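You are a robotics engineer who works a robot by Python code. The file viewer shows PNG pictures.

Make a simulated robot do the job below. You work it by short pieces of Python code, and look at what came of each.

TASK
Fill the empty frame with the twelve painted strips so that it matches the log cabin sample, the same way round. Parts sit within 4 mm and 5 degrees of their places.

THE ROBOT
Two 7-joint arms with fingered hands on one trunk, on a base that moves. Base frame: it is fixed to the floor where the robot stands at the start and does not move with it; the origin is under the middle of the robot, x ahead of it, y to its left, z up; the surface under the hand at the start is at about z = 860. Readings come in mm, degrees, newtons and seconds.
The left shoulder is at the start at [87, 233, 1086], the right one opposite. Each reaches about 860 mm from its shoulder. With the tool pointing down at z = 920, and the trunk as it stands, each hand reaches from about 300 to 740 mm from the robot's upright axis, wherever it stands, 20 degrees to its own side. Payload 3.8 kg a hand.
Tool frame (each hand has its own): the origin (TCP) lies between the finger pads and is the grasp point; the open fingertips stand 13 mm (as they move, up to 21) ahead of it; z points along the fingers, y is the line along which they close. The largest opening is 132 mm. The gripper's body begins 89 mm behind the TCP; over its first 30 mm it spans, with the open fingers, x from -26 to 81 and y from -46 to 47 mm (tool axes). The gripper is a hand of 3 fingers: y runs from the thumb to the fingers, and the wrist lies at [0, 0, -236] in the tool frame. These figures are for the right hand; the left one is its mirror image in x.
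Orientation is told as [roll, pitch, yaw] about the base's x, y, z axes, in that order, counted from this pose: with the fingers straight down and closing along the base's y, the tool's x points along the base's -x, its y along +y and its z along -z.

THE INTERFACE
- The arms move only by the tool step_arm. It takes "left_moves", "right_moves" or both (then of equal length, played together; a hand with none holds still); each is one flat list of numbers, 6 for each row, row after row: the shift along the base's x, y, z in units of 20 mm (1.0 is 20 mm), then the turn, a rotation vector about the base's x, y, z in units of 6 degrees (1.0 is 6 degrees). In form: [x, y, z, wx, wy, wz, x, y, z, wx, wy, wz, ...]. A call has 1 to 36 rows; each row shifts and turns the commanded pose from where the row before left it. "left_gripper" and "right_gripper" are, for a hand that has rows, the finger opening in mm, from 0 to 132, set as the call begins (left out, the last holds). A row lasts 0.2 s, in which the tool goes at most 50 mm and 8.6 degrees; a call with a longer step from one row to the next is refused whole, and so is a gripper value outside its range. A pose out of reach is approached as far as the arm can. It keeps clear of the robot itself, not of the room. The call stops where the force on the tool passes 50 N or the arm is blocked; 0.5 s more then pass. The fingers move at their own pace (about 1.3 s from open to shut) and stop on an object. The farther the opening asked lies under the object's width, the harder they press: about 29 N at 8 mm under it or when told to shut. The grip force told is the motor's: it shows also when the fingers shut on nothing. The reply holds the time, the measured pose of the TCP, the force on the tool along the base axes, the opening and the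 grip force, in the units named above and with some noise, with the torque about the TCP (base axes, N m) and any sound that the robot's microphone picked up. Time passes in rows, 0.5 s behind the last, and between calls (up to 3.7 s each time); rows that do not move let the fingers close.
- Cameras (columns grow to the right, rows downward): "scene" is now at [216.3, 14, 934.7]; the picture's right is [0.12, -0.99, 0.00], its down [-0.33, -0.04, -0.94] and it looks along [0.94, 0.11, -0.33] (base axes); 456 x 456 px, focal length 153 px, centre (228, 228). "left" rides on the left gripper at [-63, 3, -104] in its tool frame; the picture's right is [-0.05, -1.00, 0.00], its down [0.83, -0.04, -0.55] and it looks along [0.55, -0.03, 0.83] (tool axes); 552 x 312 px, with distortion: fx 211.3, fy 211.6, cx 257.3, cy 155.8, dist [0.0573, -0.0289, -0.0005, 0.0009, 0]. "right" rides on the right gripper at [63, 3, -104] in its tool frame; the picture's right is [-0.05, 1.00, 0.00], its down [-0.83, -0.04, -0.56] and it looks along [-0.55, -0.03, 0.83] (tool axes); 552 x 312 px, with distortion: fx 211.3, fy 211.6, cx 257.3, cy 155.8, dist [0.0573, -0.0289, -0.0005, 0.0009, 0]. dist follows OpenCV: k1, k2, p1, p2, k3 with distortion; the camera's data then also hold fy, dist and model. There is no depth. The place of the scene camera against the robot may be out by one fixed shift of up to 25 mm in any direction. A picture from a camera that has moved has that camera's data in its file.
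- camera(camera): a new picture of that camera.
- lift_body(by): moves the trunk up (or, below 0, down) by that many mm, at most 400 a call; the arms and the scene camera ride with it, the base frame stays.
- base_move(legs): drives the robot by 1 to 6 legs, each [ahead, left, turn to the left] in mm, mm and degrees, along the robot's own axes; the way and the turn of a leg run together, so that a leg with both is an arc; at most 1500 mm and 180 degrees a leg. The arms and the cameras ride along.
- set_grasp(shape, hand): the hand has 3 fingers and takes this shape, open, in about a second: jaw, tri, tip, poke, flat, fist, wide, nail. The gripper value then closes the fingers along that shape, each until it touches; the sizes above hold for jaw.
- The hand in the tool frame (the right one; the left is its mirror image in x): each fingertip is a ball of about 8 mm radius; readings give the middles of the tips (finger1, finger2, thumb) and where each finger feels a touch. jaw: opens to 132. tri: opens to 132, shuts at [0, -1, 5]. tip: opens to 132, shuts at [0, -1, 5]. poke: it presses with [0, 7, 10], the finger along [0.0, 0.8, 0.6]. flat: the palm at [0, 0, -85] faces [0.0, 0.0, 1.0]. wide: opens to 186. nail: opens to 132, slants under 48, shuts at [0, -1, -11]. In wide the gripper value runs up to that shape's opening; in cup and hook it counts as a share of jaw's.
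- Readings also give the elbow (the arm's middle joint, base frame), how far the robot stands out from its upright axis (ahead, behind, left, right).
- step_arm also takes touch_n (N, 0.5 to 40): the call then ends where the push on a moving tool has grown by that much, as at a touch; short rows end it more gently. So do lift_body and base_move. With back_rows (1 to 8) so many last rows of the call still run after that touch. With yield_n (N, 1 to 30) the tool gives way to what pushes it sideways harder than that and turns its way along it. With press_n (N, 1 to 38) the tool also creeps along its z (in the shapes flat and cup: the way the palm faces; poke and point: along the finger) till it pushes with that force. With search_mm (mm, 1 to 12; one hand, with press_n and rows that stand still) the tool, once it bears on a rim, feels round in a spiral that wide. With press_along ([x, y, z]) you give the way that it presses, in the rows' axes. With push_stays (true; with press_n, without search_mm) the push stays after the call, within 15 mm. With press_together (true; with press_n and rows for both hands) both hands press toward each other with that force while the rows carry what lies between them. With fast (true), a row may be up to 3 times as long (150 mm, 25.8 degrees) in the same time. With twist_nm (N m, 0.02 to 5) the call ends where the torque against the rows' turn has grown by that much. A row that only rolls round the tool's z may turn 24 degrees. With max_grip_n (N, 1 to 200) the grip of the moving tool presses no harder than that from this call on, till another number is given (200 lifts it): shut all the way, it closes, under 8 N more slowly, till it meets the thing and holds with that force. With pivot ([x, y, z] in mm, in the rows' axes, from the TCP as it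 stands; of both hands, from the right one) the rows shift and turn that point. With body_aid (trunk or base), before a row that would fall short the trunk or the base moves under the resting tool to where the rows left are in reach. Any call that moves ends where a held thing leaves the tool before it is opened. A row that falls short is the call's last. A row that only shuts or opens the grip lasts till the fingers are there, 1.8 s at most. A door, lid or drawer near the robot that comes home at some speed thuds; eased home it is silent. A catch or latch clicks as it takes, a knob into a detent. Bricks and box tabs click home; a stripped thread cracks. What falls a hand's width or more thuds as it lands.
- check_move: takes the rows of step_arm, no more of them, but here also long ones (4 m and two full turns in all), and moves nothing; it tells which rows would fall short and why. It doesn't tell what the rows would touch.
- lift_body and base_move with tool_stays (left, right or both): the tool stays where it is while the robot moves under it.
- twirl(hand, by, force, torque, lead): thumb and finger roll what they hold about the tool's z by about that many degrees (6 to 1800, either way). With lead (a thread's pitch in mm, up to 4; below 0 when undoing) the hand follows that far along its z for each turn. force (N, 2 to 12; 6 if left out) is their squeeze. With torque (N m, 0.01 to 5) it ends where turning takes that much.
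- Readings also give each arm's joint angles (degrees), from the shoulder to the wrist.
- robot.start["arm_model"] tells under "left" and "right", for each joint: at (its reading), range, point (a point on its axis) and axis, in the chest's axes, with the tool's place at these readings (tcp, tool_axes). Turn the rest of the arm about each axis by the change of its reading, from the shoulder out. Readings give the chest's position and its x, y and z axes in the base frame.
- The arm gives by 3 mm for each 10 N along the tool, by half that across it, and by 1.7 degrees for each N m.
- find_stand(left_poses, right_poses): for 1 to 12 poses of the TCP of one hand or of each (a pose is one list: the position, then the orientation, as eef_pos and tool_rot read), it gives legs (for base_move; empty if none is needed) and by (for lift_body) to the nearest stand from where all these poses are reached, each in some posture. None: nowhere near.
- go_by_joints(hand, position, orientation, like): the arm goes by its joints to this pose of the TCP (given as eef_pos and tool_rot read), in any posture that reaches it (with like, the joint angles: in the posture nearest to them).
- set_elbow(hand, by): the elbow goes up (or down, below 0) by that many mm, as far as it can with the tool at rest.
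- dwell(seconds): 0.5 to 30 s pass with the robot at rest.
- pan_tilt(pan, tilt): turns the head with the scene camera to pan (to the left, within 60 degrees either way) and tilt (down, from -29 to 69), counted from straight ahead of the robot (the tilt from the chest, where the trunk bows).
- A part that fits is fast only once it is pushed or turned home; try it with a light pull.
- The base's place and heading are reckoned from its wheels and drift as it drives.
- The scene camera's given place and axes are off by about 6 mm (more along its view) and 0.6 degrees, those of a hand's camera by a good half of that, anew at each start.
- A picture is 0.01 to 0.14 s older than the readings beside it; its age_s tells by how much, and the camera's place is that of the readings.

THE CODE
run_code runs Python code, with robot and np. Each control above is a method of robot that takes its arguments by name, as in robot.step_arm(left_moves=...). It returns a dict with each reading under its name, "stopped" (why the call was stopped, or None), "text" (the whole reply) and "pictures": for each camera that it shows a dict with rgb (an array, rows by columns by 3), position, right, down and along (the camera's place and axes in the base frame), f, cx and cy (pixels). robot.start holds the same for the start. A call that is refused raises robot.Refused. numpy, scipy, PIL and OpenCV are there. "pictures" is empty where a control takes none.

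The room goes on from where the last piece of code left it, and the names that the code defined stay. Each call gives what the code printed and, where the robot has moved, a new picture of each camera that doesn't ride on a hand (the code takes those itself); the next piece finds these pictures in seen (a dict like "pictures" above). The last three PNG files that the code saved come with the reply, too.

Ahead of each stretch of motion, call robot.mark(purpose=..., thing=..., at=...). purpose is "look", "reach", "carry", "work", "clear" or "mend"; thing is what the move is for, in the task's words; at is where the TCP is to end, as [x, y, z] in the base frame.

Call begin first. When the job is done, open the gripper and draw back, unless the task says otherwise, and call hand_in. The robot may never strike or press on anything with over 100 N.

Request:
begin()

```text
The code runs in /workdir/runs/start0.
time: 0.0
left_eef_pos: [507.7, -11.4, 987.3]
left_tool_rot: [0.0, -0.1, 0.2]
left_ft_force: [0.9, -0.4, -0.1]
left_torque: [-0.01, 0.04, 0.0]
left_width: 131.9
left_grasp_force: 0.1
left_shape: jaw
left_fingertips: [[-11.8, 73.9, 4.8], [11.2, 74.2, 4.7], [0.1, -75.1, 3.3]]
left_joint angles: [128.9, 38.9, -73.5, 82.7, -75.1, 97.6, -16.2]
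left_elbow: [395.0, 261.5, 1176.1]
right_eef_pos: [323.7, -296.3, 1157.5]
right_tool_rot: [0.0, 0.0, 0.0]
right_ft_force: [0.2, -0.1, -0.4]
right_torque: [-0.04, -0.01, -0.02]
right_width: 131.7
right_grasp_force: 0.1
right_shape: jaw
right_fingertips: [[11.4, 74.4, 4.8], [-12.1, 74.0, 5.2], [0.1, -75.2, 4.3]]
right_joint angles: [39.0, 134.6, 24.6, 106.7, -36.5, 104.9, 130.8]
right_elbow: [100.5, -468.6, 1293.8]
trunk travel left (down, up): [-375.0, 107.0]
robot x, y, heading: [-0.0, -0.3, 0.1]
stands out: [594.0, 280.0, 324.0, 548.0]
chest position: [41.7, 0.2, 1074.5]
chest axes: [[0.8929, 0.0, -0.4503], [0.0, 1.0, 0.0], [0.4503, 0.0, 0.8929]]
head pan, tilt: [6.6, 19.4]
at 0 s; pictures: scene
```

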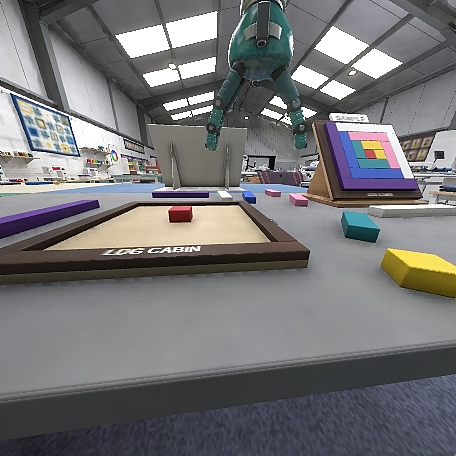

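```python
from PIL import Image
import json
print(robot.start.keys())
print(robot.start['arm_model'])
P={}
for c in ['scene','left','right']:
    r=robot.camera(camera=c)
    p=r['pictures'][c]
    P[c]=p
    print(c,{k:v for k,v in p.items() if k!='rgb'})
    im=Image.fromarray(p['rgb']); im=im.resize((im.width*2,im.height*2),Image.LANCZOS); im.save(f'{c}.png')
print(r['text'])
```

```text
dict_keys(['stopped', 'text', 'time', 'left_eef_pos', 'left_tool_rot', 'left_ft_force', 'left_torque', 'left_width', 'left_grasp_force', 'left_shape', 'left_fingertips', 'left_joint angles', 'left_elbow', 'right_eef_pos', 'right_tool_rot', 'right_ft_force', 'right_torque', 'right_width', 'right_grasp_force', 'right_shape', 'right_fingertips', 'right_joint angles', 'right_elbow', 'trunk travel left (down, up)', 'robot x, y, heading', 'stands out', 'chest position', 'chest axes', 'head pan, tilt', 'pictures', 'arm_model'])
{'left': {'at': [128.91, 38.94, -73.48, 82.73, -75.1, 97.64, -16.25], 'range': [[-66.0, 170.0], [-23.0, 147.0], [-147.0, 147.0], [2.0, 144.0], [-164.0, 164.0], [-115.0, 115.0], [-172.0, 172.0]], 'point': [[20.0, 173.9, 0.0], [35.9, 233.1, 31.7], [105.8, 250.7, 96.2], [271.8, 262.6, 251.5], [310.6, 181.0, 293.7], [348.8, -11.4, 343.2], [373.5, -11.5, 294.1]], 'axis': [[0.0, -0.9553, -0.2955], [-0.6281, -0.23, 0.7434], [-0.7227, -0.1817, -0.6668], [0.6842, -0.0513, -0.7275], [-0.1887, 0.9511, -0.2445], [0.8568, 0.2811, 0.4324], [-0.4506, 0.0003, 0.8927]], 'slides': [False, False, False, False, False, False, False], 'tcp': [455.3, -11.5, 132.2], 'tool_axes': [[-0.8927, -0.0013, -0.4506], [-0.001, 1.0, -0.0009], [0.4506, -0.0003, -0.8927]]}, 'right': {'at': [39.04, 134.64, 24.57, 106.68, -36.53, 104.85, 130.85], 'range': [[-66.0, 170.0], [-23.0, 147.0], [-147.0, 147.0],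 [2.0, 144.0], [-164.0, 164.0], [-115.0, 115.0], [-172.0, 172.0]], 'point': [[20.0, -173.9, 0.0], [32.9, -241.6, 4.4], [4.8, -313.3, 62.8], [-46.7, -467.9, 221.8], [0.2, -425.0, 298.6], [109.0, -297.2, 411.7], [133.8, -297.2, 362.6]], 'axis': [[0.0, -0.9553, 0.2955], [-0.7767, -0.1861, -0.6017], [-0.2903, -0.742, 0.6043], [-0.8313, 0.5083, 0.2247], [0.5373, 0.6317, 0.5587], [-0.5835, 0.7568, -0.2946], [0.4509, 0.0001, -0.8926]], 'slides': [False, False, False, False, False, False, False], 'tcp': [215.5, -297.1, 200.7], 'tool_axes': [[-0.8926, 0.0006, -0.4509], [0.0005, 1.0, 0.0004], [0.4509, 0.0001, -0.8926]]}}
scene {'position': array([216.3,  14. , 934.7]), 'right': array([ 0.115 , -0.9934,  0.    ]), 'down': array([-0.3294, -0.0381, -0.9434]), 'along': array([ 0.9372,  0.1085, -0.3316]), 'f': 152.8, 'cx': 228.0, 'cy': 228.0, 'age_s': 0.041}
left {'position': array([ 570.8,   -7.5, 1091.6]), 'right': array([ 0.0537, -0.9986,  0.0015]), 'down': array([-0.8299, -0.0438,  0.5561]), 'along': array([-0.5552, -0.0311, -0.8311]), 'f': 211.3, 'cx': 257.3, 'cy': 155.8, 'fy': 211.6, 'dist': array([ 0.0573, -0.0289, -0.0005,  0.0009,  0.    ]), 'model': 'radial', 'age_s': 0.015}
right {'position': array([ 259.7, -295.3, 1259.3]), 'right': array([ 5.140e-02,  9.987e-01, -4.000e-04]), 'down': array([ 0.8305, -0.0425,  0.5554]), 'along': array([ 0.5546, -0.029 , -0.8316]), 'f': 211.3, 'cx': 257.3, 'cy': 155.8, 'fy': 211.6, 'dist': array([ 0.0573, -0.0289, -0.0005,  0.0009,  0.    ]), 'model': 'radial', 'age_s': 0.023}
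taken
at 0 s; pictures: scene.png, left.png, right.png
```

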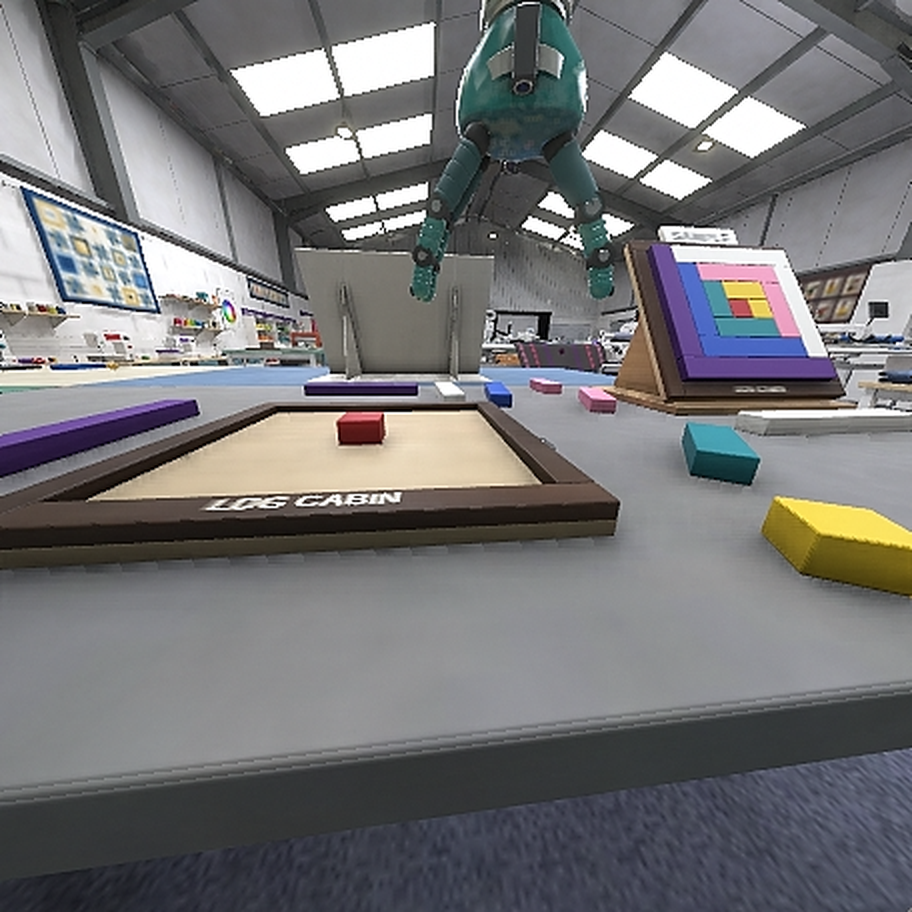

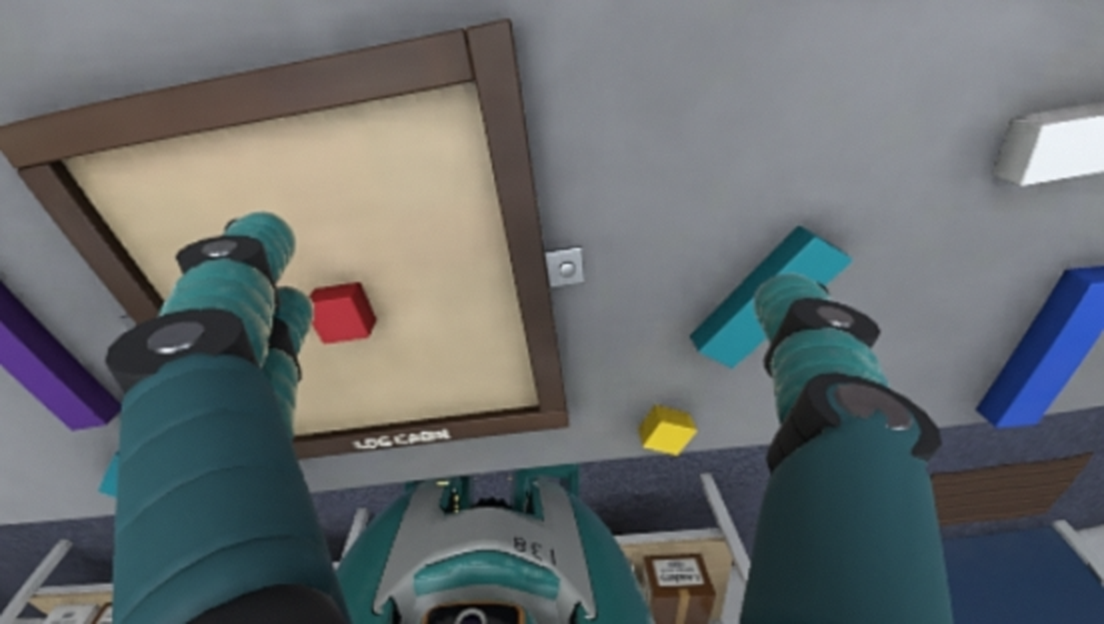

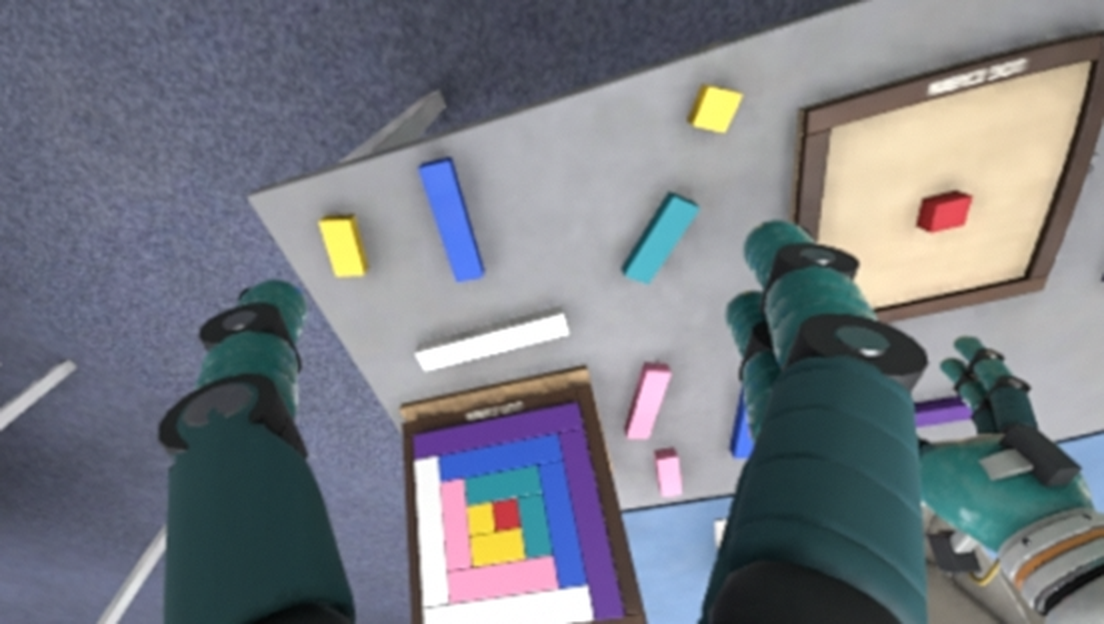

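```python
import cv2
from scipy.spatial.transform import Rotation as Rot
def camR(p): return np.array([p['right'],p['down'],p['along']])
def proj(p,X):
    X=np.asarray(X,float); sh=X.shape[:-1]
    c=(X.reshape(-1,3)-p['position'])@camR(p).T
    z=np.where(c[:,2]>1e-3,c[:,2],np.nan)
    x=c[:,0]/z;y=c[:,1]/z
    if 'dist' in p:
        k1,k2,p1,p2,k3=p['dist'];r2=x*x+y*y
        bad=r2>3.0
        rad=1+k1*r2+k2*r2**2+k3*r2**3
        x,y=x*rad+2*p1*x*y+p2*(r2+2*x*x), y*rad+p1*(r2+2*y*y)+2*p2*x*y
        x[bad]=np.nan
    u=p['f']*x+p['cx'];v=p.get('fy',p['f'])*y+p['cy']
    return np.stack([u,v],-1).reshape(sh+(2,))
def ray(p,uv):
    uv=np.asarray(uv,float).reshape(-1,2)
    xd=(uv[:,0]-p['cx'])/p['f'];yd=(uv[:,1]-p['cy'])/p.get('fy',p['f'])
    x=xd.copy();y=yd.copy()
    if 'dist' in p:
        k1,k2,p1,p2,k3=p['dist']
        for _ in range(30):
            r2=x*x+y*y;rad=1+k1*r2+k2*r2**2+k3*r2**3
            x=(xd-2*p1*x*y-p2*(r2+2*x*x))/rad; y=(yd-p1*(r2+2*y*y)-2*p2*x*y)/rad
    return np.stack([x,y,np.ones_like(x)],-1)@camR(p)
def back(p,uv,z):
    d=ray(p,uv);t=(z-p['position'][2])/d[:,2]
    return p['position']+d*t[:,None]
def ortho(p,z,xr,yr,s=1.0,grid=50):
    xs=np.arange(xr[1],xr[0],-1/s);ys=np.arange(yr[1],yr[0],-1/s)
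    X,Y=np.meshgrid(xs,ys,indexing='ij')
    uv=proj(p,np.stack([X,Y,np.full_like(X,z)],-1))
    uv=np.nan_to_num(uv,nan=-100).astype(np.float32)
    im=cv2.remap(p['rgb'],uv[...,0],uv[...,1],cv2.INTER_CUBIC)
    im=np.ascontiguousarray(im)
    if grid:
        ov=im.copy()
        for x in range(int(np.ceil(xr[0]/grid)*grid),int(xr[1])+1,grid):
            r=int(round((xr[1]-x)*s));cv2.line(ov,(0,r),(im.shape[1],r),(0,255,0),1)
        for y in range(int(np.ceil(yr[0]/grid)*grid),int(yr[1])+1,grid):
            c=int(round((yr[1]-y)*s));cv2.line(ov,(c,0),(c,im.shape[0]),(0,255,0),1)
        im=cv2.addWeighted(ov,0.3,im,0.7,0)
        for x in range(int(np.ceil(xr[0]/grid)*grid),int(xr[1])+1,grid):
            r=int(round((xr[1]-x)*s));cv2.putText(im,str(x),(2,r-2),0,0.4,(255,255,0),1)
        for y in range(int(np.ceil(yr[0]/grid)*grid),int(yr[1])+1,grid):
            c=int(round((yr[1]-y)*s));cv2.putText(im,str(y),(c+2,12),0,0.4,(255,255,0),1)
    return im
def save(im,n): Image.fromarray(im).save(n)
save(ortho(P['left'],872,(200,850),(-550,450),1.2),'ol.png')
save(ortho(P['right'],872,(200,850),(-550,450),1.2),'or.png')
im=Image.fromarray(P['scene']['rgb']).crop((296,104,436,214)).resize((1120,880),Image.LANCZOS);im.save('s.png')
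```

```text
at 0 s; pictures: ol.png, or.png, s.png
```

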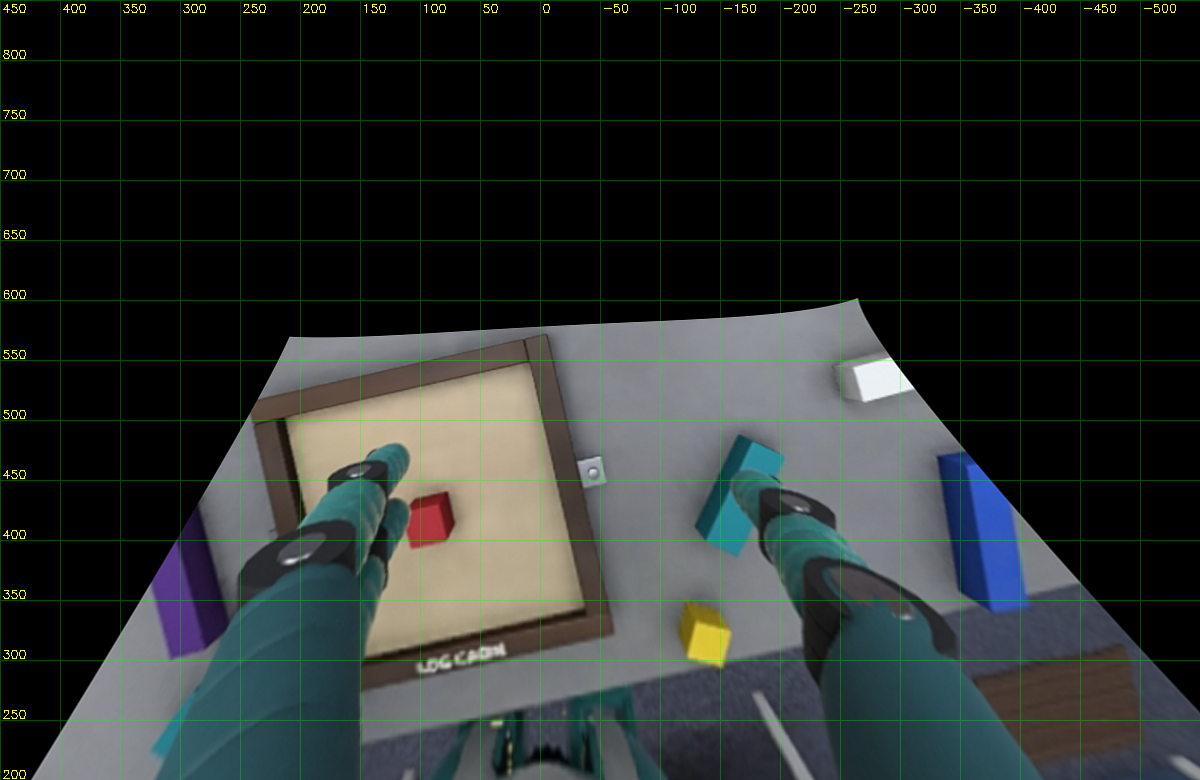

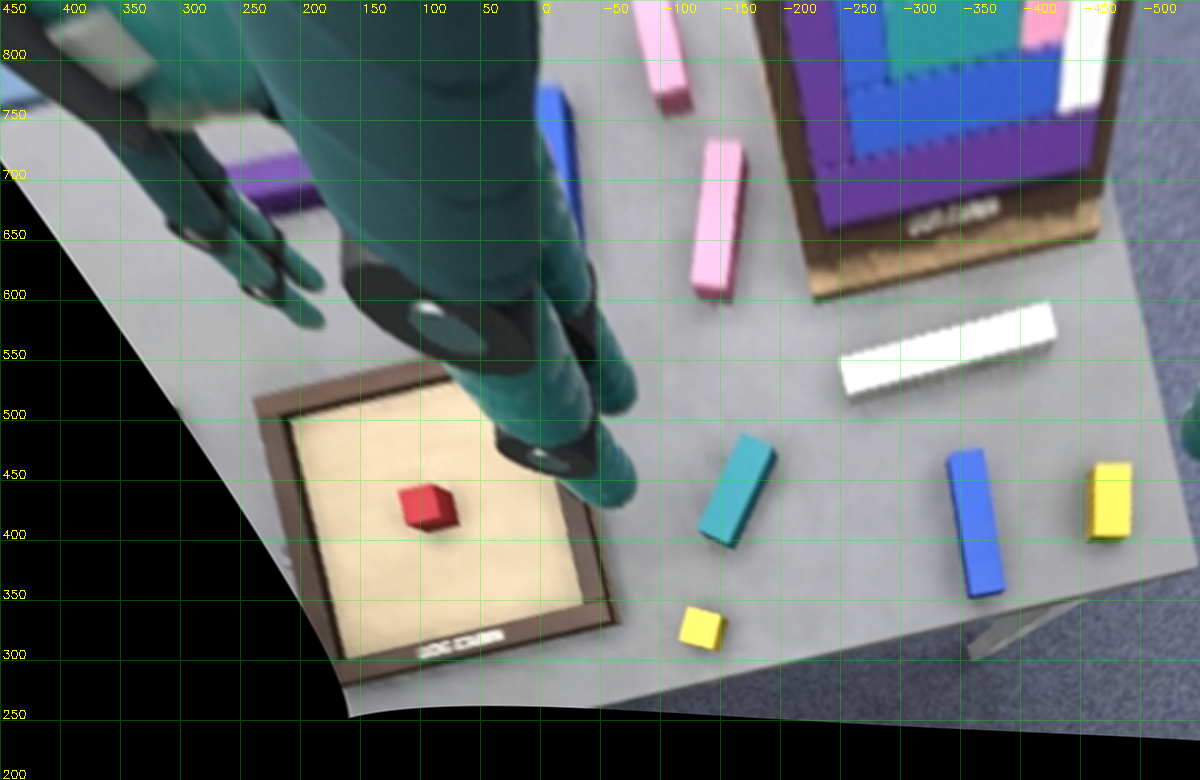

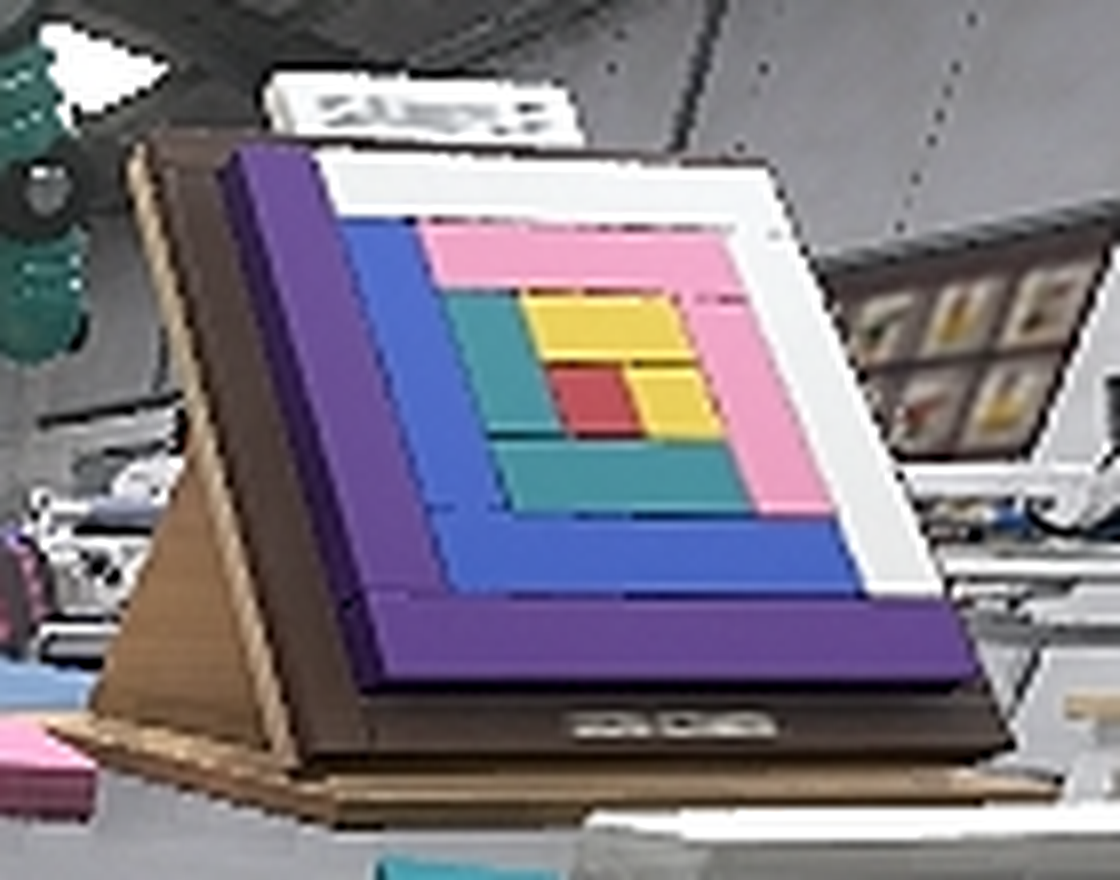

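```python
LOG=[]
def snap(c,n=4,tag=None):
    ps=[];rs=[]
    for i in range(n):
        r=robot.camera(camera=c);ps.append(r['pictures'][c]);rs.append(r)
    p=dict(ps[-1])
    p['rgb']=np.clip(np.mean([q['rgb'].astype(float) for q in ps],0)+.5,0,255).astype(np.uint8)
    for k in ['position','right','down','along']: p[k]=np.mean([q[k] for q in ps],0)
    p['cam']=c;p['tag']=tag
    LOG.append(p)
    return p
print(robot.camera(camera='left').keys())
for c in ['scene','left','right']: P[c]=snap(c,8,'start')
def zoom(p,box,s,name=None,pts=None,lines=None,step=10):
    u0,v0,u1,v1=box
    M=np.array([[s,0,(-u0+0.5)*s-0.5],[0,s,(-v0+0.5)*s-0.5]],float)
    im=cv2.warpAffine(p['rgb'],M,(int((u1-u0)*s),int((v1-v0)*s)),flags=cv2.INTER_CUBIC)
    T=lambda q:(np.asarray(q)@M[:,:2].T+M[:,2])
    if step:
        for u in range(int(np.ceil(u0/step)*step),u1,step):
            c=int(round(T([u,0])[0]));cv2.line(im,(c,0),(c,6),(0,255,0),1);cv2.putText(im,str(u),(c-10,17),0,0.35,(0,255,0),1)
        for v in range(int(np.ceil(v0/step)*step),v1,step):
            r=int(round(T([0,v])[1]));cv2.line(im,(0,r),(6,r),(0,255,0),1);cv2.putText(im,str(v),(8,r+4),0,0.35,(0,255,0),1)
    if lines is not None:
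        for L in lines:
            L=T(L)
            if np.isfinite(L).all() and np.abs(L).max()<1e5: cv2.polylines(im,[np.round(L*16).astype(np.int32)],False,(0,255,0),1,cv2.LINE_AA,4)
    if pts is not None:
        for q in pts:
            q=T(q)
            if np.isfinite(q).all(): cv2.circle(im,tuple(np.round(q*16).astype(int).tolist()),24,(255,0,255),-1,cv2.LINE_AA,4)
    if name: save(im,name)
    return im
zoom(P['scene'],(0,170,330,290),4,'a.png',step=20)
zoom(P['left'],(0,0,320,260),4,'b.png',step=20)
zoom(P['right'],(180,160,340,312),7,'c.png',step=20)
```

```text
dict_keys(['stopped', 'text', 'taken', 'pictures'])
at 0 s; pictures: a.png, b.png, c.png
```

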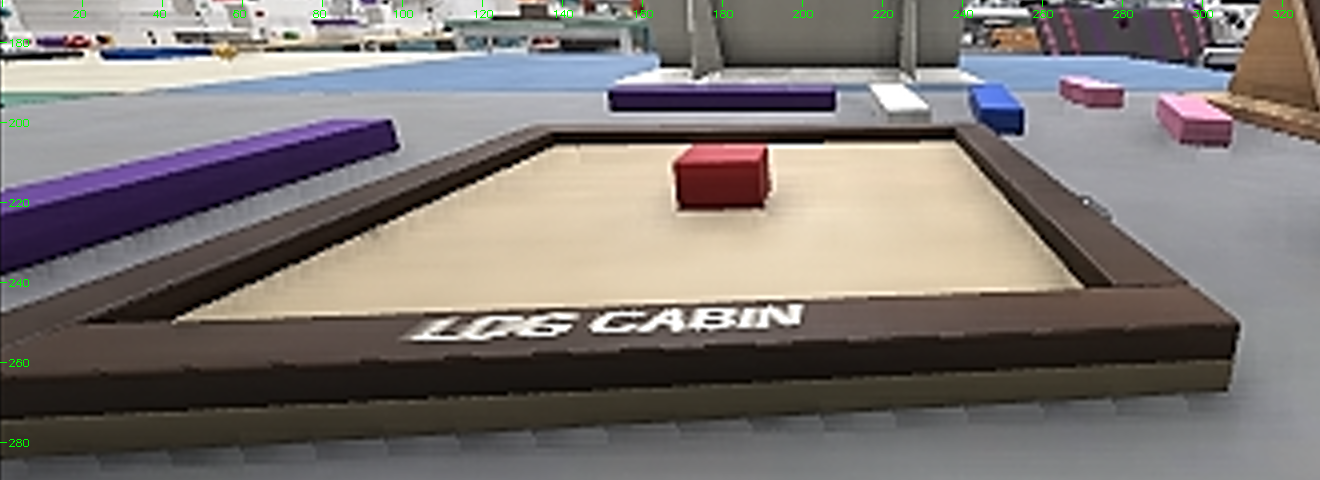

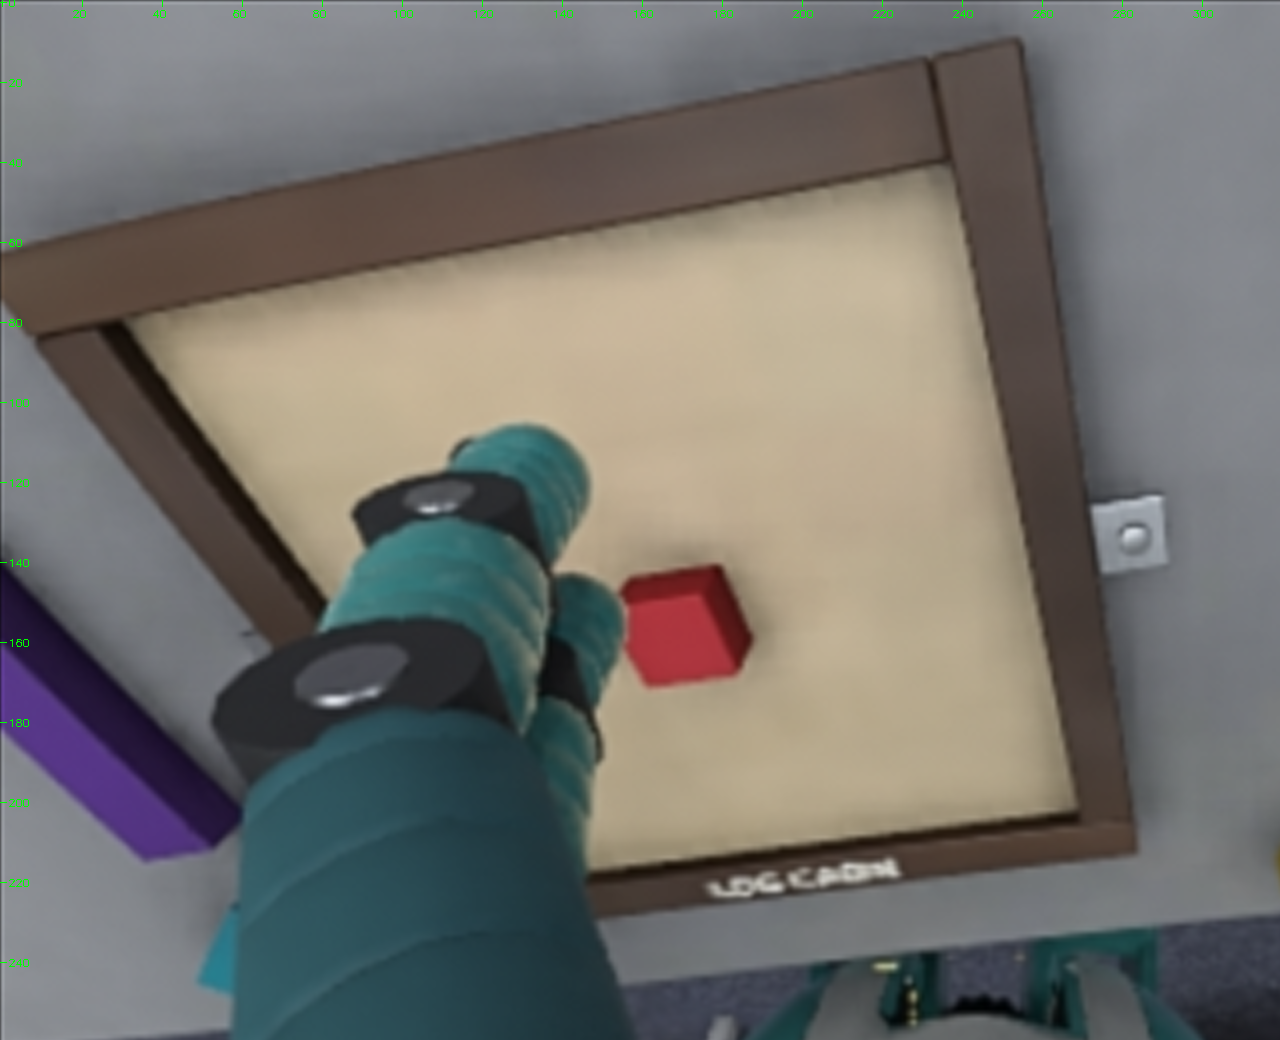

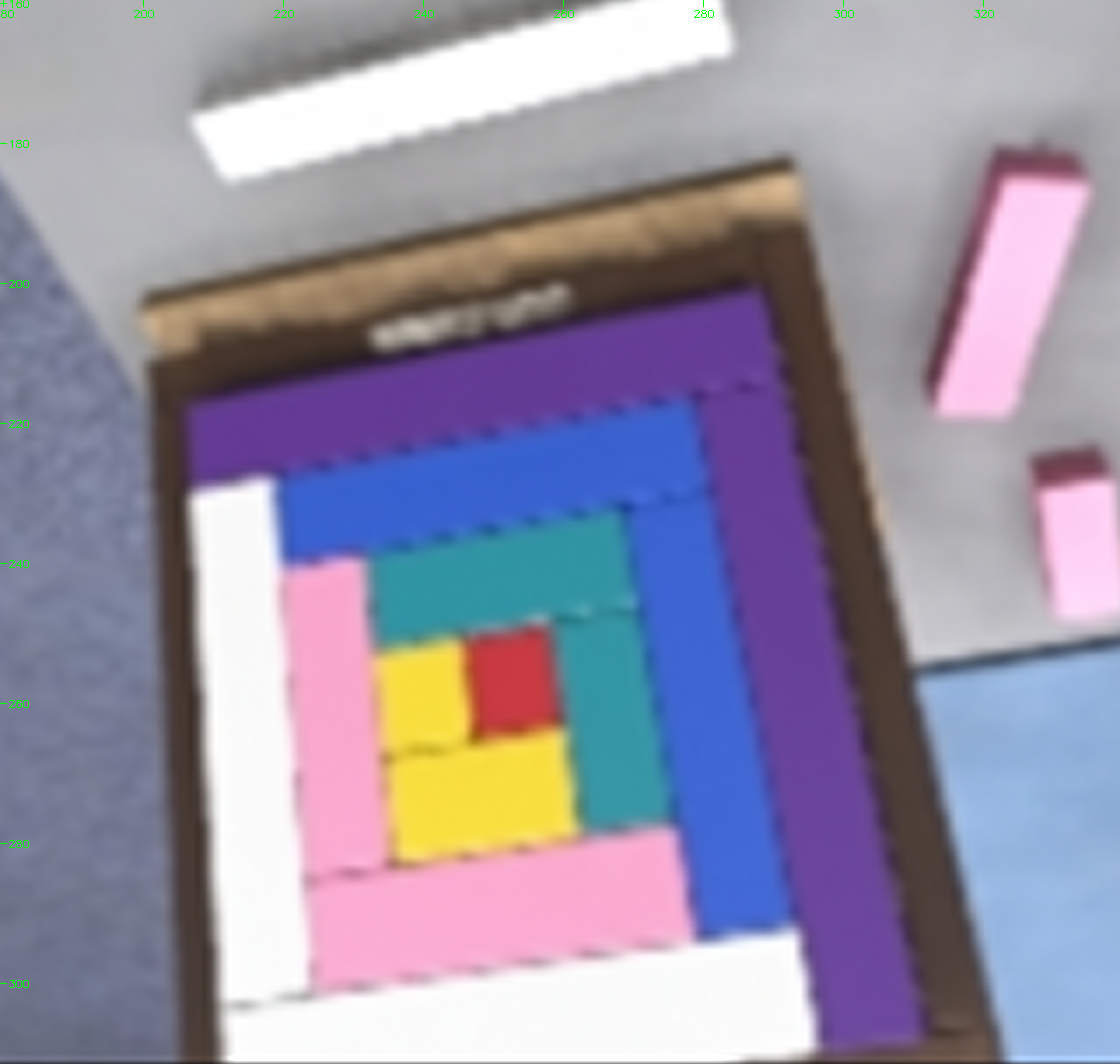

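```python
from scipy.optimize import least_squares
zoom(P['right'],(380,0,552,170),7,'c.png',step=20)
def uz(pt,o=(0,0),s=4): return (np.array(pt)+.5)/s-.5+np.array(o)
# frame coords: a = away from label, b = to the left
def FM(q):
    cx,cy,th,zt,hb,hr,Li,Lo,w,H=q[:10]
    c,s=np.cos(np.radians(th)),np.sin(np.radians(th))
    return lambda a,b,z:np.array([cx+c*a-s*b,cy+s*a+c*b,z])
def pts(q):
    cx,cy,th,zt,hb,hr,Li,Lo,w,H=q[:10];F=FM(q);zr=zt+hb+hr;zf=zt+hb;i=Li/2;o=Lo/2;h=w/2
    L=[(F(o,-o,zr),(1021,38)),(F(-o,-o,zr),(1137,852)),(F(i,-i,zr),(950,160)),(F(-i,-i,zr),(1078,822)),(F(i,i,zr),(103,327)),(F(i,o,zr),(37,341)),
       (F(h,h,zf+H),(622,597)),(F(h,-h,zf+H),(702,588)),(F(-h,-h,zf+H),(738,677)),(F(-h,h,zf+H),(648,687)),(F(h,-h,zf),(721,565)),(F(-h,-h,zf),(752,635))]
    S=[(F(-o,-o,zr),(1240,325)),(F(o,-o,zr),(968,123)),(F(o,o,zr),(535,124)),(F(-i,-i,zr),(1117,286)),(F(-i,i,zr),(85,323)),(F(i,i,zr),(553,131)),(F(i,-i,zr),(953,128)),
       (F(-o,-o,zt),(1232,388)),(F(-o,-o,zf),(1234,358)),(F(i,i,zf),(555,145)),(F(-h,h,zf+H),(676,163)),(F(-h,-h,zf+H),(765,162)),(F(-h,h,zf),(678,209)),(F(-h,-h,zf),(765,208)),(F(h,h,zf+H),(695,145)),(F(h,-h,zf+H),(768,145))]
    return L,S
def adj(p,d):
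    p=dict(p);R=Rot.from_rotvec(np.radians(d[3:6])).as_matrix()
    p['position']=p['position']+d[:3]
    for k in ['right','down','along']:p[k]=R@p[k]
    return p
def res(q):
    L,S=pts(q);ps=adj(P['scene'],q[10:16])
    r=[proj(P['left'],X)-uz(u) for X,u in L]+[proj(ps,X)-uz(u,(0,170)) for X,u in S]
    return np.concatenate([np.ravel(r)/.5,q[10:13]/15,q[13:16]/.6,[(q[3]-860)/1]])
s=least_squares(res,np.r_[425,90,12,860,6,7,212,250,29,16,np.zeros(6)])
print(s.x.round(2));print(s.fun.round(1))
```

```text
[ 4.2241e+02  8.8560e+01  1.2840e+01  8.6006e+02  7.9900e+00  7.6500e+00
  2.1120e+02  2.4996e+02  2.8090e+01  1.7200e+01 -9.4200e+00 -1.7000e+01
  1.0500e+00 -1.1500e+00  2.8000e-01 -6.3000e-01]
[-0.4  0.2  0.9 -1.2 -0.   1.8  0.9 -1.3 -0.3 -0.8 -0.4 -0.5 -6.1  4.5
  1.2  1.9  1.  -3.5  1.6 -2.1  0.8 -1.6  1.7  1.3  1.  -0.7  6.  -0.
 -2.7 -0.4 -1.   0.9 -0.3  0.2 -0.5 -0.7  0.3  0.4 -2.1 -0.4  0.5 -1.4
 -0.2 -0.4  1.1  0.2 -2.2  0.3  2.7  0.7 -0.6  0.6  0.2  0.9  0.4  0.7
 -0.6 -1.1  0.1 -1.9  0.5 -1.1  0.1]
at 0 s; pictures: c.png
```

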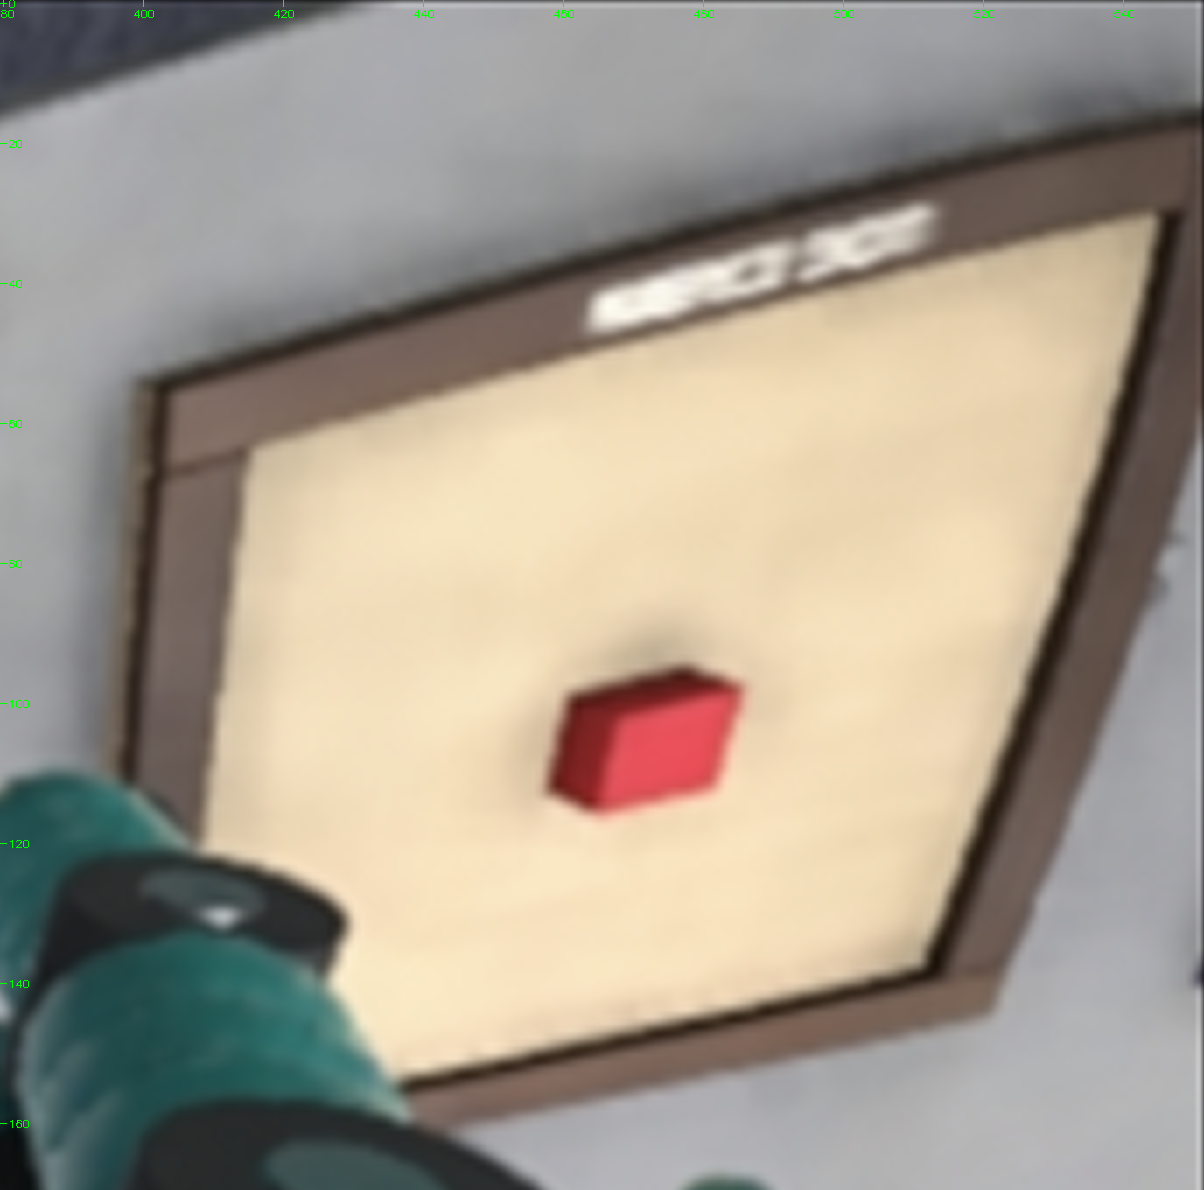

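```python
SC=adj(P['scene'],s.x[10:16])
for nm,u in [('purple far L',(610,110)),('purple far R',(836,110)),('white near L',(893,118)),('white near R',(930,118)),('blue nl',(990,134)),('blue nr',(1023,134)),('pink3 nl',(1085,106)),('pink3 nr',(1123,106)),('pink4 nl',(1183,145)),('pink4 nr',(1231,145)),('purple left far',(398,149))]:
    print(nm,back(SC,uz(u,(0,170)),860).round(0))
for hand,pose in [('right',[800,-100,874,0,0,103]),('right',[790,-100,874,0,0,13]),('right',[668,-148,874,0,0,84]),('right',[690,-15,874,0,0,13]),('left',[690,-15,874,0,0,13]),('left',[720,50,874,0,0,13]),('left',[720,190,874,0,0,-90]),('left',[270,290,874,0,0,0]),('right',[432,-475,874,0,0,90]),('right',[327,-135,874,0,0,80]),('right',[424,148,884,0,0,103])]:
    r=robot.find_stand(**{hand+'_poses':[pose]});print(hand,pose,r['text'])
```

```text
purple far L [[664. 283. 860.]]
purple far R [[706. 112. 860.]]
white near L [[676.  60. 860.]]
white near R [[682.  32. 860.]]
blue nl [[624. -13. 860.]]
blue nr [[628. -36. 860.]]
pink3 nl [[ 782. -101.  860.]]
pink3 nr [[ 791. -136.  860.]]
pink4 nl [[ 611. -136.  860.]]
pink4 nr [[ 617. -168.  860.]]
purple left far [[509. 313. 860.]]
right [800, -100, 874, 0, 0, 103] legs: [[75.0, 0.0, 0.0], [0.0, 0.0, 60.0]]
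by: 0.0
right [790, -100, 874, 0, 0, 13] legs: [[75.0, 0.0, 0.0], [0.0, 0.0, 60.0]]
by: 0.0
right [668, -148, 874, 0, 0, 84] legs: [[75.0, 0.0, 0.0], [0.0, 0.0, 15.0]]
by: 0.0
right [690, -15, 874, 0, 0, 13] legs: [[75.0, 75.0, 0.0], [0.0, 0.0, 15.0]]
by: 0.0
left [690, -15, 874, 0, 0, 13] legs: [[75.0, -75.0, 0.0], [0.0, 0.0, -15.0]]
by: 0.0
left [720, 50, 874, 0, 0, 13] legs: [[150.0, -225.0, 0.0]]
by: 0.0
left [720, 190, 874, 0, 0, -90] legs: [[75.0, 0.0, 0.0], [0.0, 0.0, -15.0]]
by: 0.0
left [270, 290, 874, 0, 0, 0] legs: []
by: 100.0
right [432, -475, 874, 0, 0, 90] legs: []
by: 0.0
right [327, -135, 874, 0, 0, 80] legs: []
by: 0.0
right [424, 148, 884, 0, 0, 103] legs: [[0.0, 75.0, 0.0]]
by: 0.0
at 0 s; pictures: scene
```

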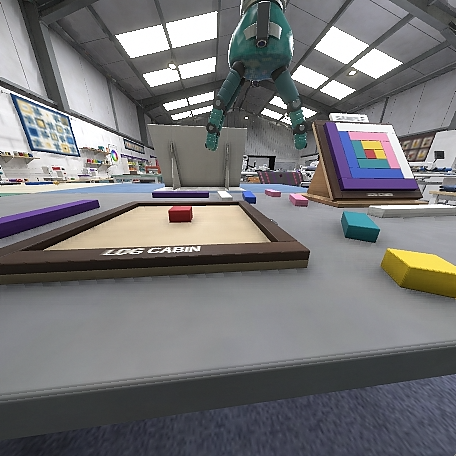

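```python
zoom(P['left'],(140,200,380,312),5,'a.png',step=20)
zoom(P['right'],(400,140,552,312),6,'b.png',step=20)
AM=robot.start['arm_model']
for h in ['left','right']:
    pt=np.array(AM[h]['point']);print(h,np.linalg.norm(np.diff(pt,axis=0),axis=1).round(1),np.linalg.norm(pt[3]-pt[1]),np.linalg.norm(pt[5]-pt[3]),np.linalg.norm(AM[h]['tcp']-pt[5]))
for mv in [[(720-507.7)/20,(50+11.4)/20,(874-987.3)/20,0,0,2],[(640-507.7)/20,(50+11.4)/20,(874-987.3)/20,0,0,2],[(680-507.7)/20,(200+11.4)/20,(874-987.3)/20,0,0,-13],[(280-507.7)/20,(290+11.4)/20,(874-987.3)/20,0,0,0]]:
    print(robot.check_move(left_moves=mv)['text'])
print(robot.check_move(right_moves=[(800-323.7)/20,(-100+296.3)/20,(874-1157.5)/20,0,0,2])['text'])
print(robot.check_move(right_moves=[(424-323.7)/20,(148+296.3)/20,(884-1157.5)/20,0,0,17])['text'])
```

```text
left [ 69.   96.7 227.6  99.7 202.3  55. ] 323.77631167211723 299.02155440703604 236.35409875862106
right [ 69.1  96.6 227.7  99.7 202.4  55. ] 323.7446679097588 299.0702091482868 236.35409875862106
left hand would fall short: row 1 (row 1: the arm is stretched; short by 48.0 mm and 2.0 degrees; no clear posture reaches the last pose from here; it does with the base 100.0 mm ahead and 0.0 to the left; it does with the tool turned by [6.0, -29.0, 0.0] degrees about the base axes; with body_aid the robot looks for a place from which the rows are in reach)
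left fingertips at the last pose, as now bent (base frame): [[716.0, 125.0, 869.0], [692.0, 120.0, 869.0], [735.0, -23.0, 870.0]]
every row is in reach
left fingertips at the last pose, as now bent (base frame): [[636.0, 125.0, 869.0], [612.0, 120.0, 869.0], [655.0, -23.0, 870.0]]
every row is in reach
left fingertips at the last pose, as now bent (base frame): [[754.0, 204.0, 869.0], [749.0, 227.0, 869.0], [606.0, 184.0, 870.0]]
left hand would fall short: row 1 (row 1: joint 4, 6 at its end (1 is at the shoulder); short by 73.0 mm and 0.0 degrees; the last pose is in reach with the trunk moved by 50.0 mm; with body_aid the robot looks for a place from which the rows are in reach)
left fingertips at the last pose, as now bent (base frame): [[291.0, 364.0, 869.0], [267.0, 364.0, 869.0], [279.0, 215.0, 870.0]]
right hand would fall short: row 1 (row 1: joint 2 at its end (1 is at the shoulder); short by 359.0 mm and 8.0 degrees; no clear posture reaches the last pose from here; it does with the base 200.0 mm ahead and 0.0 to the left; with body_aid the robot looks for a place from which the rows are in reach)
right fingertips at the last pose, as now bent (base frame): [[773.0, -31.0, 868.0], [797.0, -26.0, 868.0], [816.0, -174.0, 869.0]]
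right hand would fall short: row 1 (row 1: joint 2 at its end (1 is at the shoulder); short by 323.0 mm and 62.0 degrees; another posture of the arm reaches the last pose; with body_aid the robot looks for a place from which the rows are in reach)
right fingertips at the last pose, as now bent (base frame): [[354.0, 120.0, 878.0], [349.0, 144.0, 878.0], [498.0, 163.0, 879.0]]
at 0 s; pictures: scene, a.png, b.png
```

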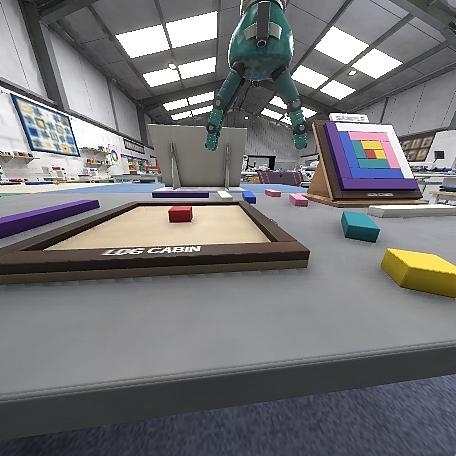

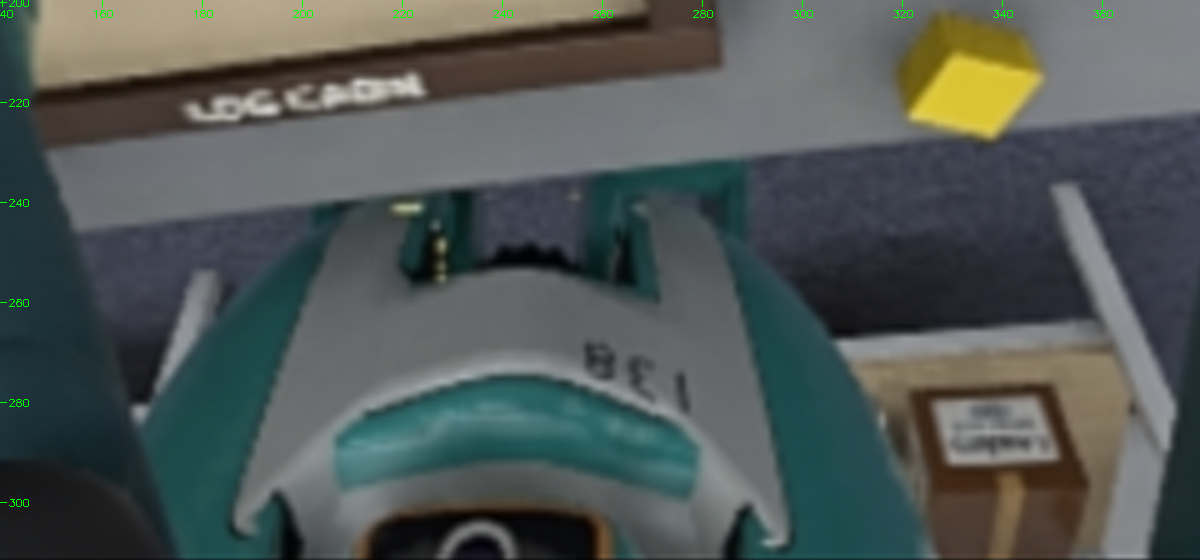

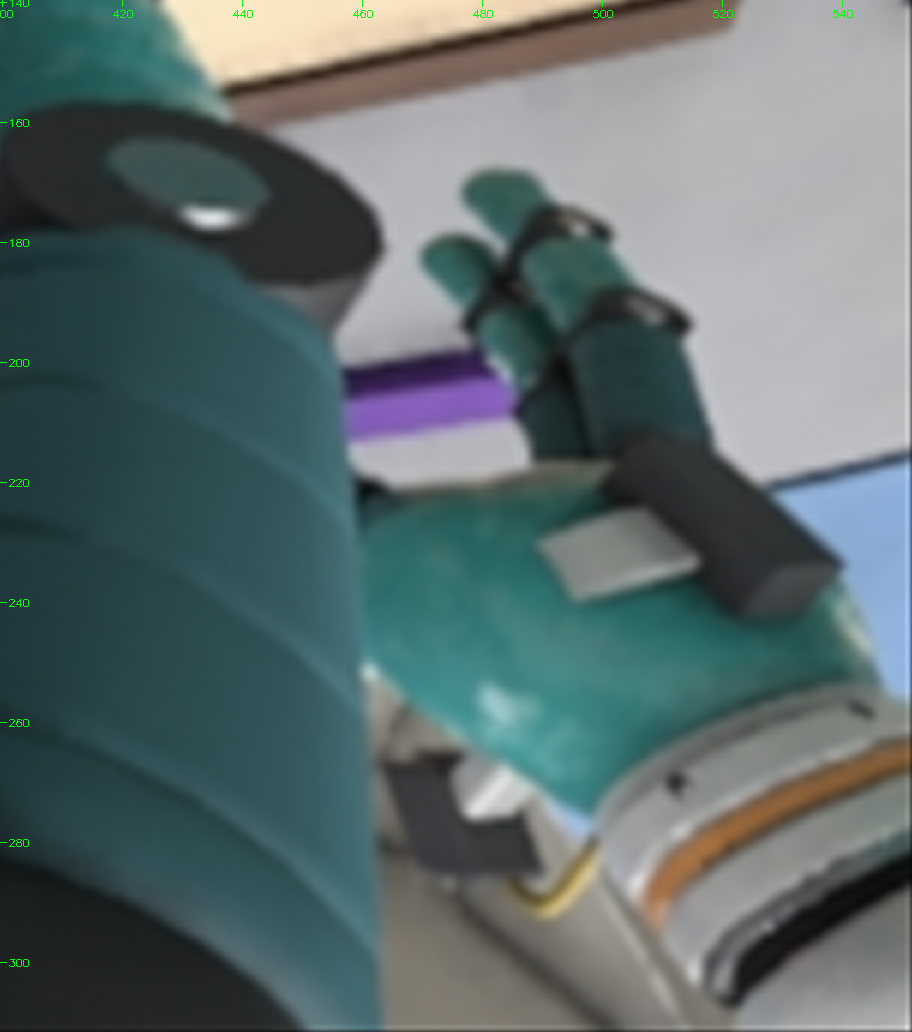

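```python
S0=robot.start
R0=np.array([[-1,0,0],[0,1,0],[0,0,-1.]])  # columns: tool axes at rot 0
def Rtool(rpy): return Rot.from_euler('xyz',rpy,degrees=True).as_matrix()@R0
def rpy_of(R): return Rot.from_matrix(R@R0.T).as_euler('xyz',degrees=True)
def rod(a,t):
    K=np.array([[0,-a[2],a[1]],[a[2],0,-a[0]],[-a[1],a[0],0]]);return np.eye(3)+np.sin(t)*K+(1-np.cos(t))*K@K
ARM={h:dict(at=np.array(AM[h]['at']),rng=np.array(AM[h]['range']),pt=np.array(AM[h]['point']),ax=np.array(AM[h]['axis'])/np.linalg.norm(AM[h]['axis'],axis=1)[:,None],tcp=np.array(AM[h]['tcp']),Rt=np.array(AM[h]['tool_axes']).T) for h in AM}
CH0=(np.array(S0['chest position']),np.array(S0['chest axes']).T)
def fk(h,q,CH=CH0,jac=False):
    A=ARM[h];R=CH[1].copy();t=CH[0].copy();ps=[];axs=[]
    for i in range(7):
        ps.append(R@A['pt'][i]+t);axs.append(R@A['ax'][i])
        Ri=rod(A['ax'][i],np.radians(q[i]-A['at'][i]))
        t=t+R@(A['pt'][i]-Ri@A['pt'][i]);R=R@Ri
    p=R@A['tcp']+t;Rt=R@A['Rt']
    if jac:
        ps=np.array(ps);axs=np.array(axs)
        return p,Rt,np.vstack([np.cross(axs,p-ps).T,axs.T]),ps
    return p,Rt,np.array(ps)
def ik(h,pos,R,q0,CH=CH0,it=80,center=0.3):
    A=ARM[h];q=np.array(q0,float);lo,hi=A['rng'].T
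    for k in range(it):
        p,Rt,J,ps=fk(h,q,CH,True)
        e=np.r_[pos-p,200*Rot.from_matrix(R@Rt.T).as_rotvec()];J=J.copy();J[3:]*=200
        Jp=J.T@np.linalg.inv(J@J.T+25*np.eye(6))
        g=(np.exp(-(q-lo)/12)-np.exp(-(hi-q)/12))*center*(k<it-15)
        dq=Jp@e+(np.eye(7)-Jp@J)@g
        dq*=min(1,0.25/max(1e-9,np.abs(dq).max()))
        q=np.clip(q+np.degrees(dq),lo,hi)
    p,Rt,ps=fk(h,q,CH)
    err=np.linalg.norm(np.r_[pos-p,200*Rot.from_matrix(R@Rt.T).as_rotvec()])
    return q,err,np.minimum(q-lo,hi-q).min(),ps[3]
for h in ['left','right']:
    p,R,ps=fk(h,ARM[h]['at']);print(p.round(1),rpy_of(R).round(1),ps[3].round(0),ps[1].round(0))
rng=np.random.default_rng(0)
def sols(h,pose,CH=CH0,n=14):
    out=[]
    for i in range(n):
        q0=rng.uniform(*ARM[h]['rng'].T)
        q,e,m,el=ik(h,np.array(pose[:3],float),Rtool(pose[3:]),q0,CH)
        if e<1 and not any(np.abs(q-o[0]).max()<15 for o in out): out.append((q,m,el))
    return out
for pose in [[327,-135,870,0,0,80],[432,-475,870,0,0,90],[429,59,878,0,0,103],[455,80,878,0,0,13]]:
    print(pose)
    for q,m,el in sols('right',pose):print('  ',q.round(0),round(m),el.round(0))
```

```text
[507.8 -11.3 987.5] [-0.  -0.   0.1] [ 398.  263. 1177.] [  88.  233. 1087.]
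[ 324.5 -296.9 1156.7] [ 0. -0. -0.] [ 100. -468. 1294.] [  73. -241. 1064.]
[327, -135, 870, 0, 0, 80]
   [ 91.  60. -49. 141. -86. 104. 110.] 3 [ 347. -425. 1035.]
   [-41. 147.  77. 134. -75.  68.  98.] 0 [ 289. -413. 1210.]
   [126.  70. -89. 142. -81.  75. 107.] 2 [ 332. -425. 1177.]
[432, -475, 870, 0, 0, 90]
   [122.  11. 103. 106.  88.  92. -91.] 23 [ 407. -177. 1096.]
   [ -10.  113.   27.  100.  108.  -76. -162.] 10 [ 146. -536. 1171.]
   [114. 110. -96. 106. -77.  78.  19.] 37 [ 146. -542. 1163.]
   [  29.  102.   -2.  103.   99.  -87. -159.] 13 [ 143. -552. 1118.]
   [130.  13. 112. 106. -99. -82.  90.] 33 [ 402. -180. 1142.]
   [-20. 112.  38. 100. -73.  76.  18.] 35 [ 146. -537. 1168.]
   [ 33. 106. -10. 103. -77.  82.  20.] 33 [ 144. -548. 1140.]
[429, 59, 878, 0, 0, 103]
   [125.  33. -82.  98. -80.  83.  78.] 32 [ 407. -238. 1144.]
   [ 149.   30. -113.   98.  -56.   58.   68.] 21 [ 362. -195. 1257.]
[455, 80, 878, 0, 0, 13]
   [131.  30. -91.  89. 107. -78. -18.] 37 [ 400. -209. 1170.]
   [128.  29. -85.  89. -77.  82. 163.] 9 [ 405. -213. 1151.]
   [ 139.   29. -101.   89.  -64.   69.  158.] 14 [ 386. -196. 1208.]
at 0 s; pictures: none, as the robot has not moved
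```

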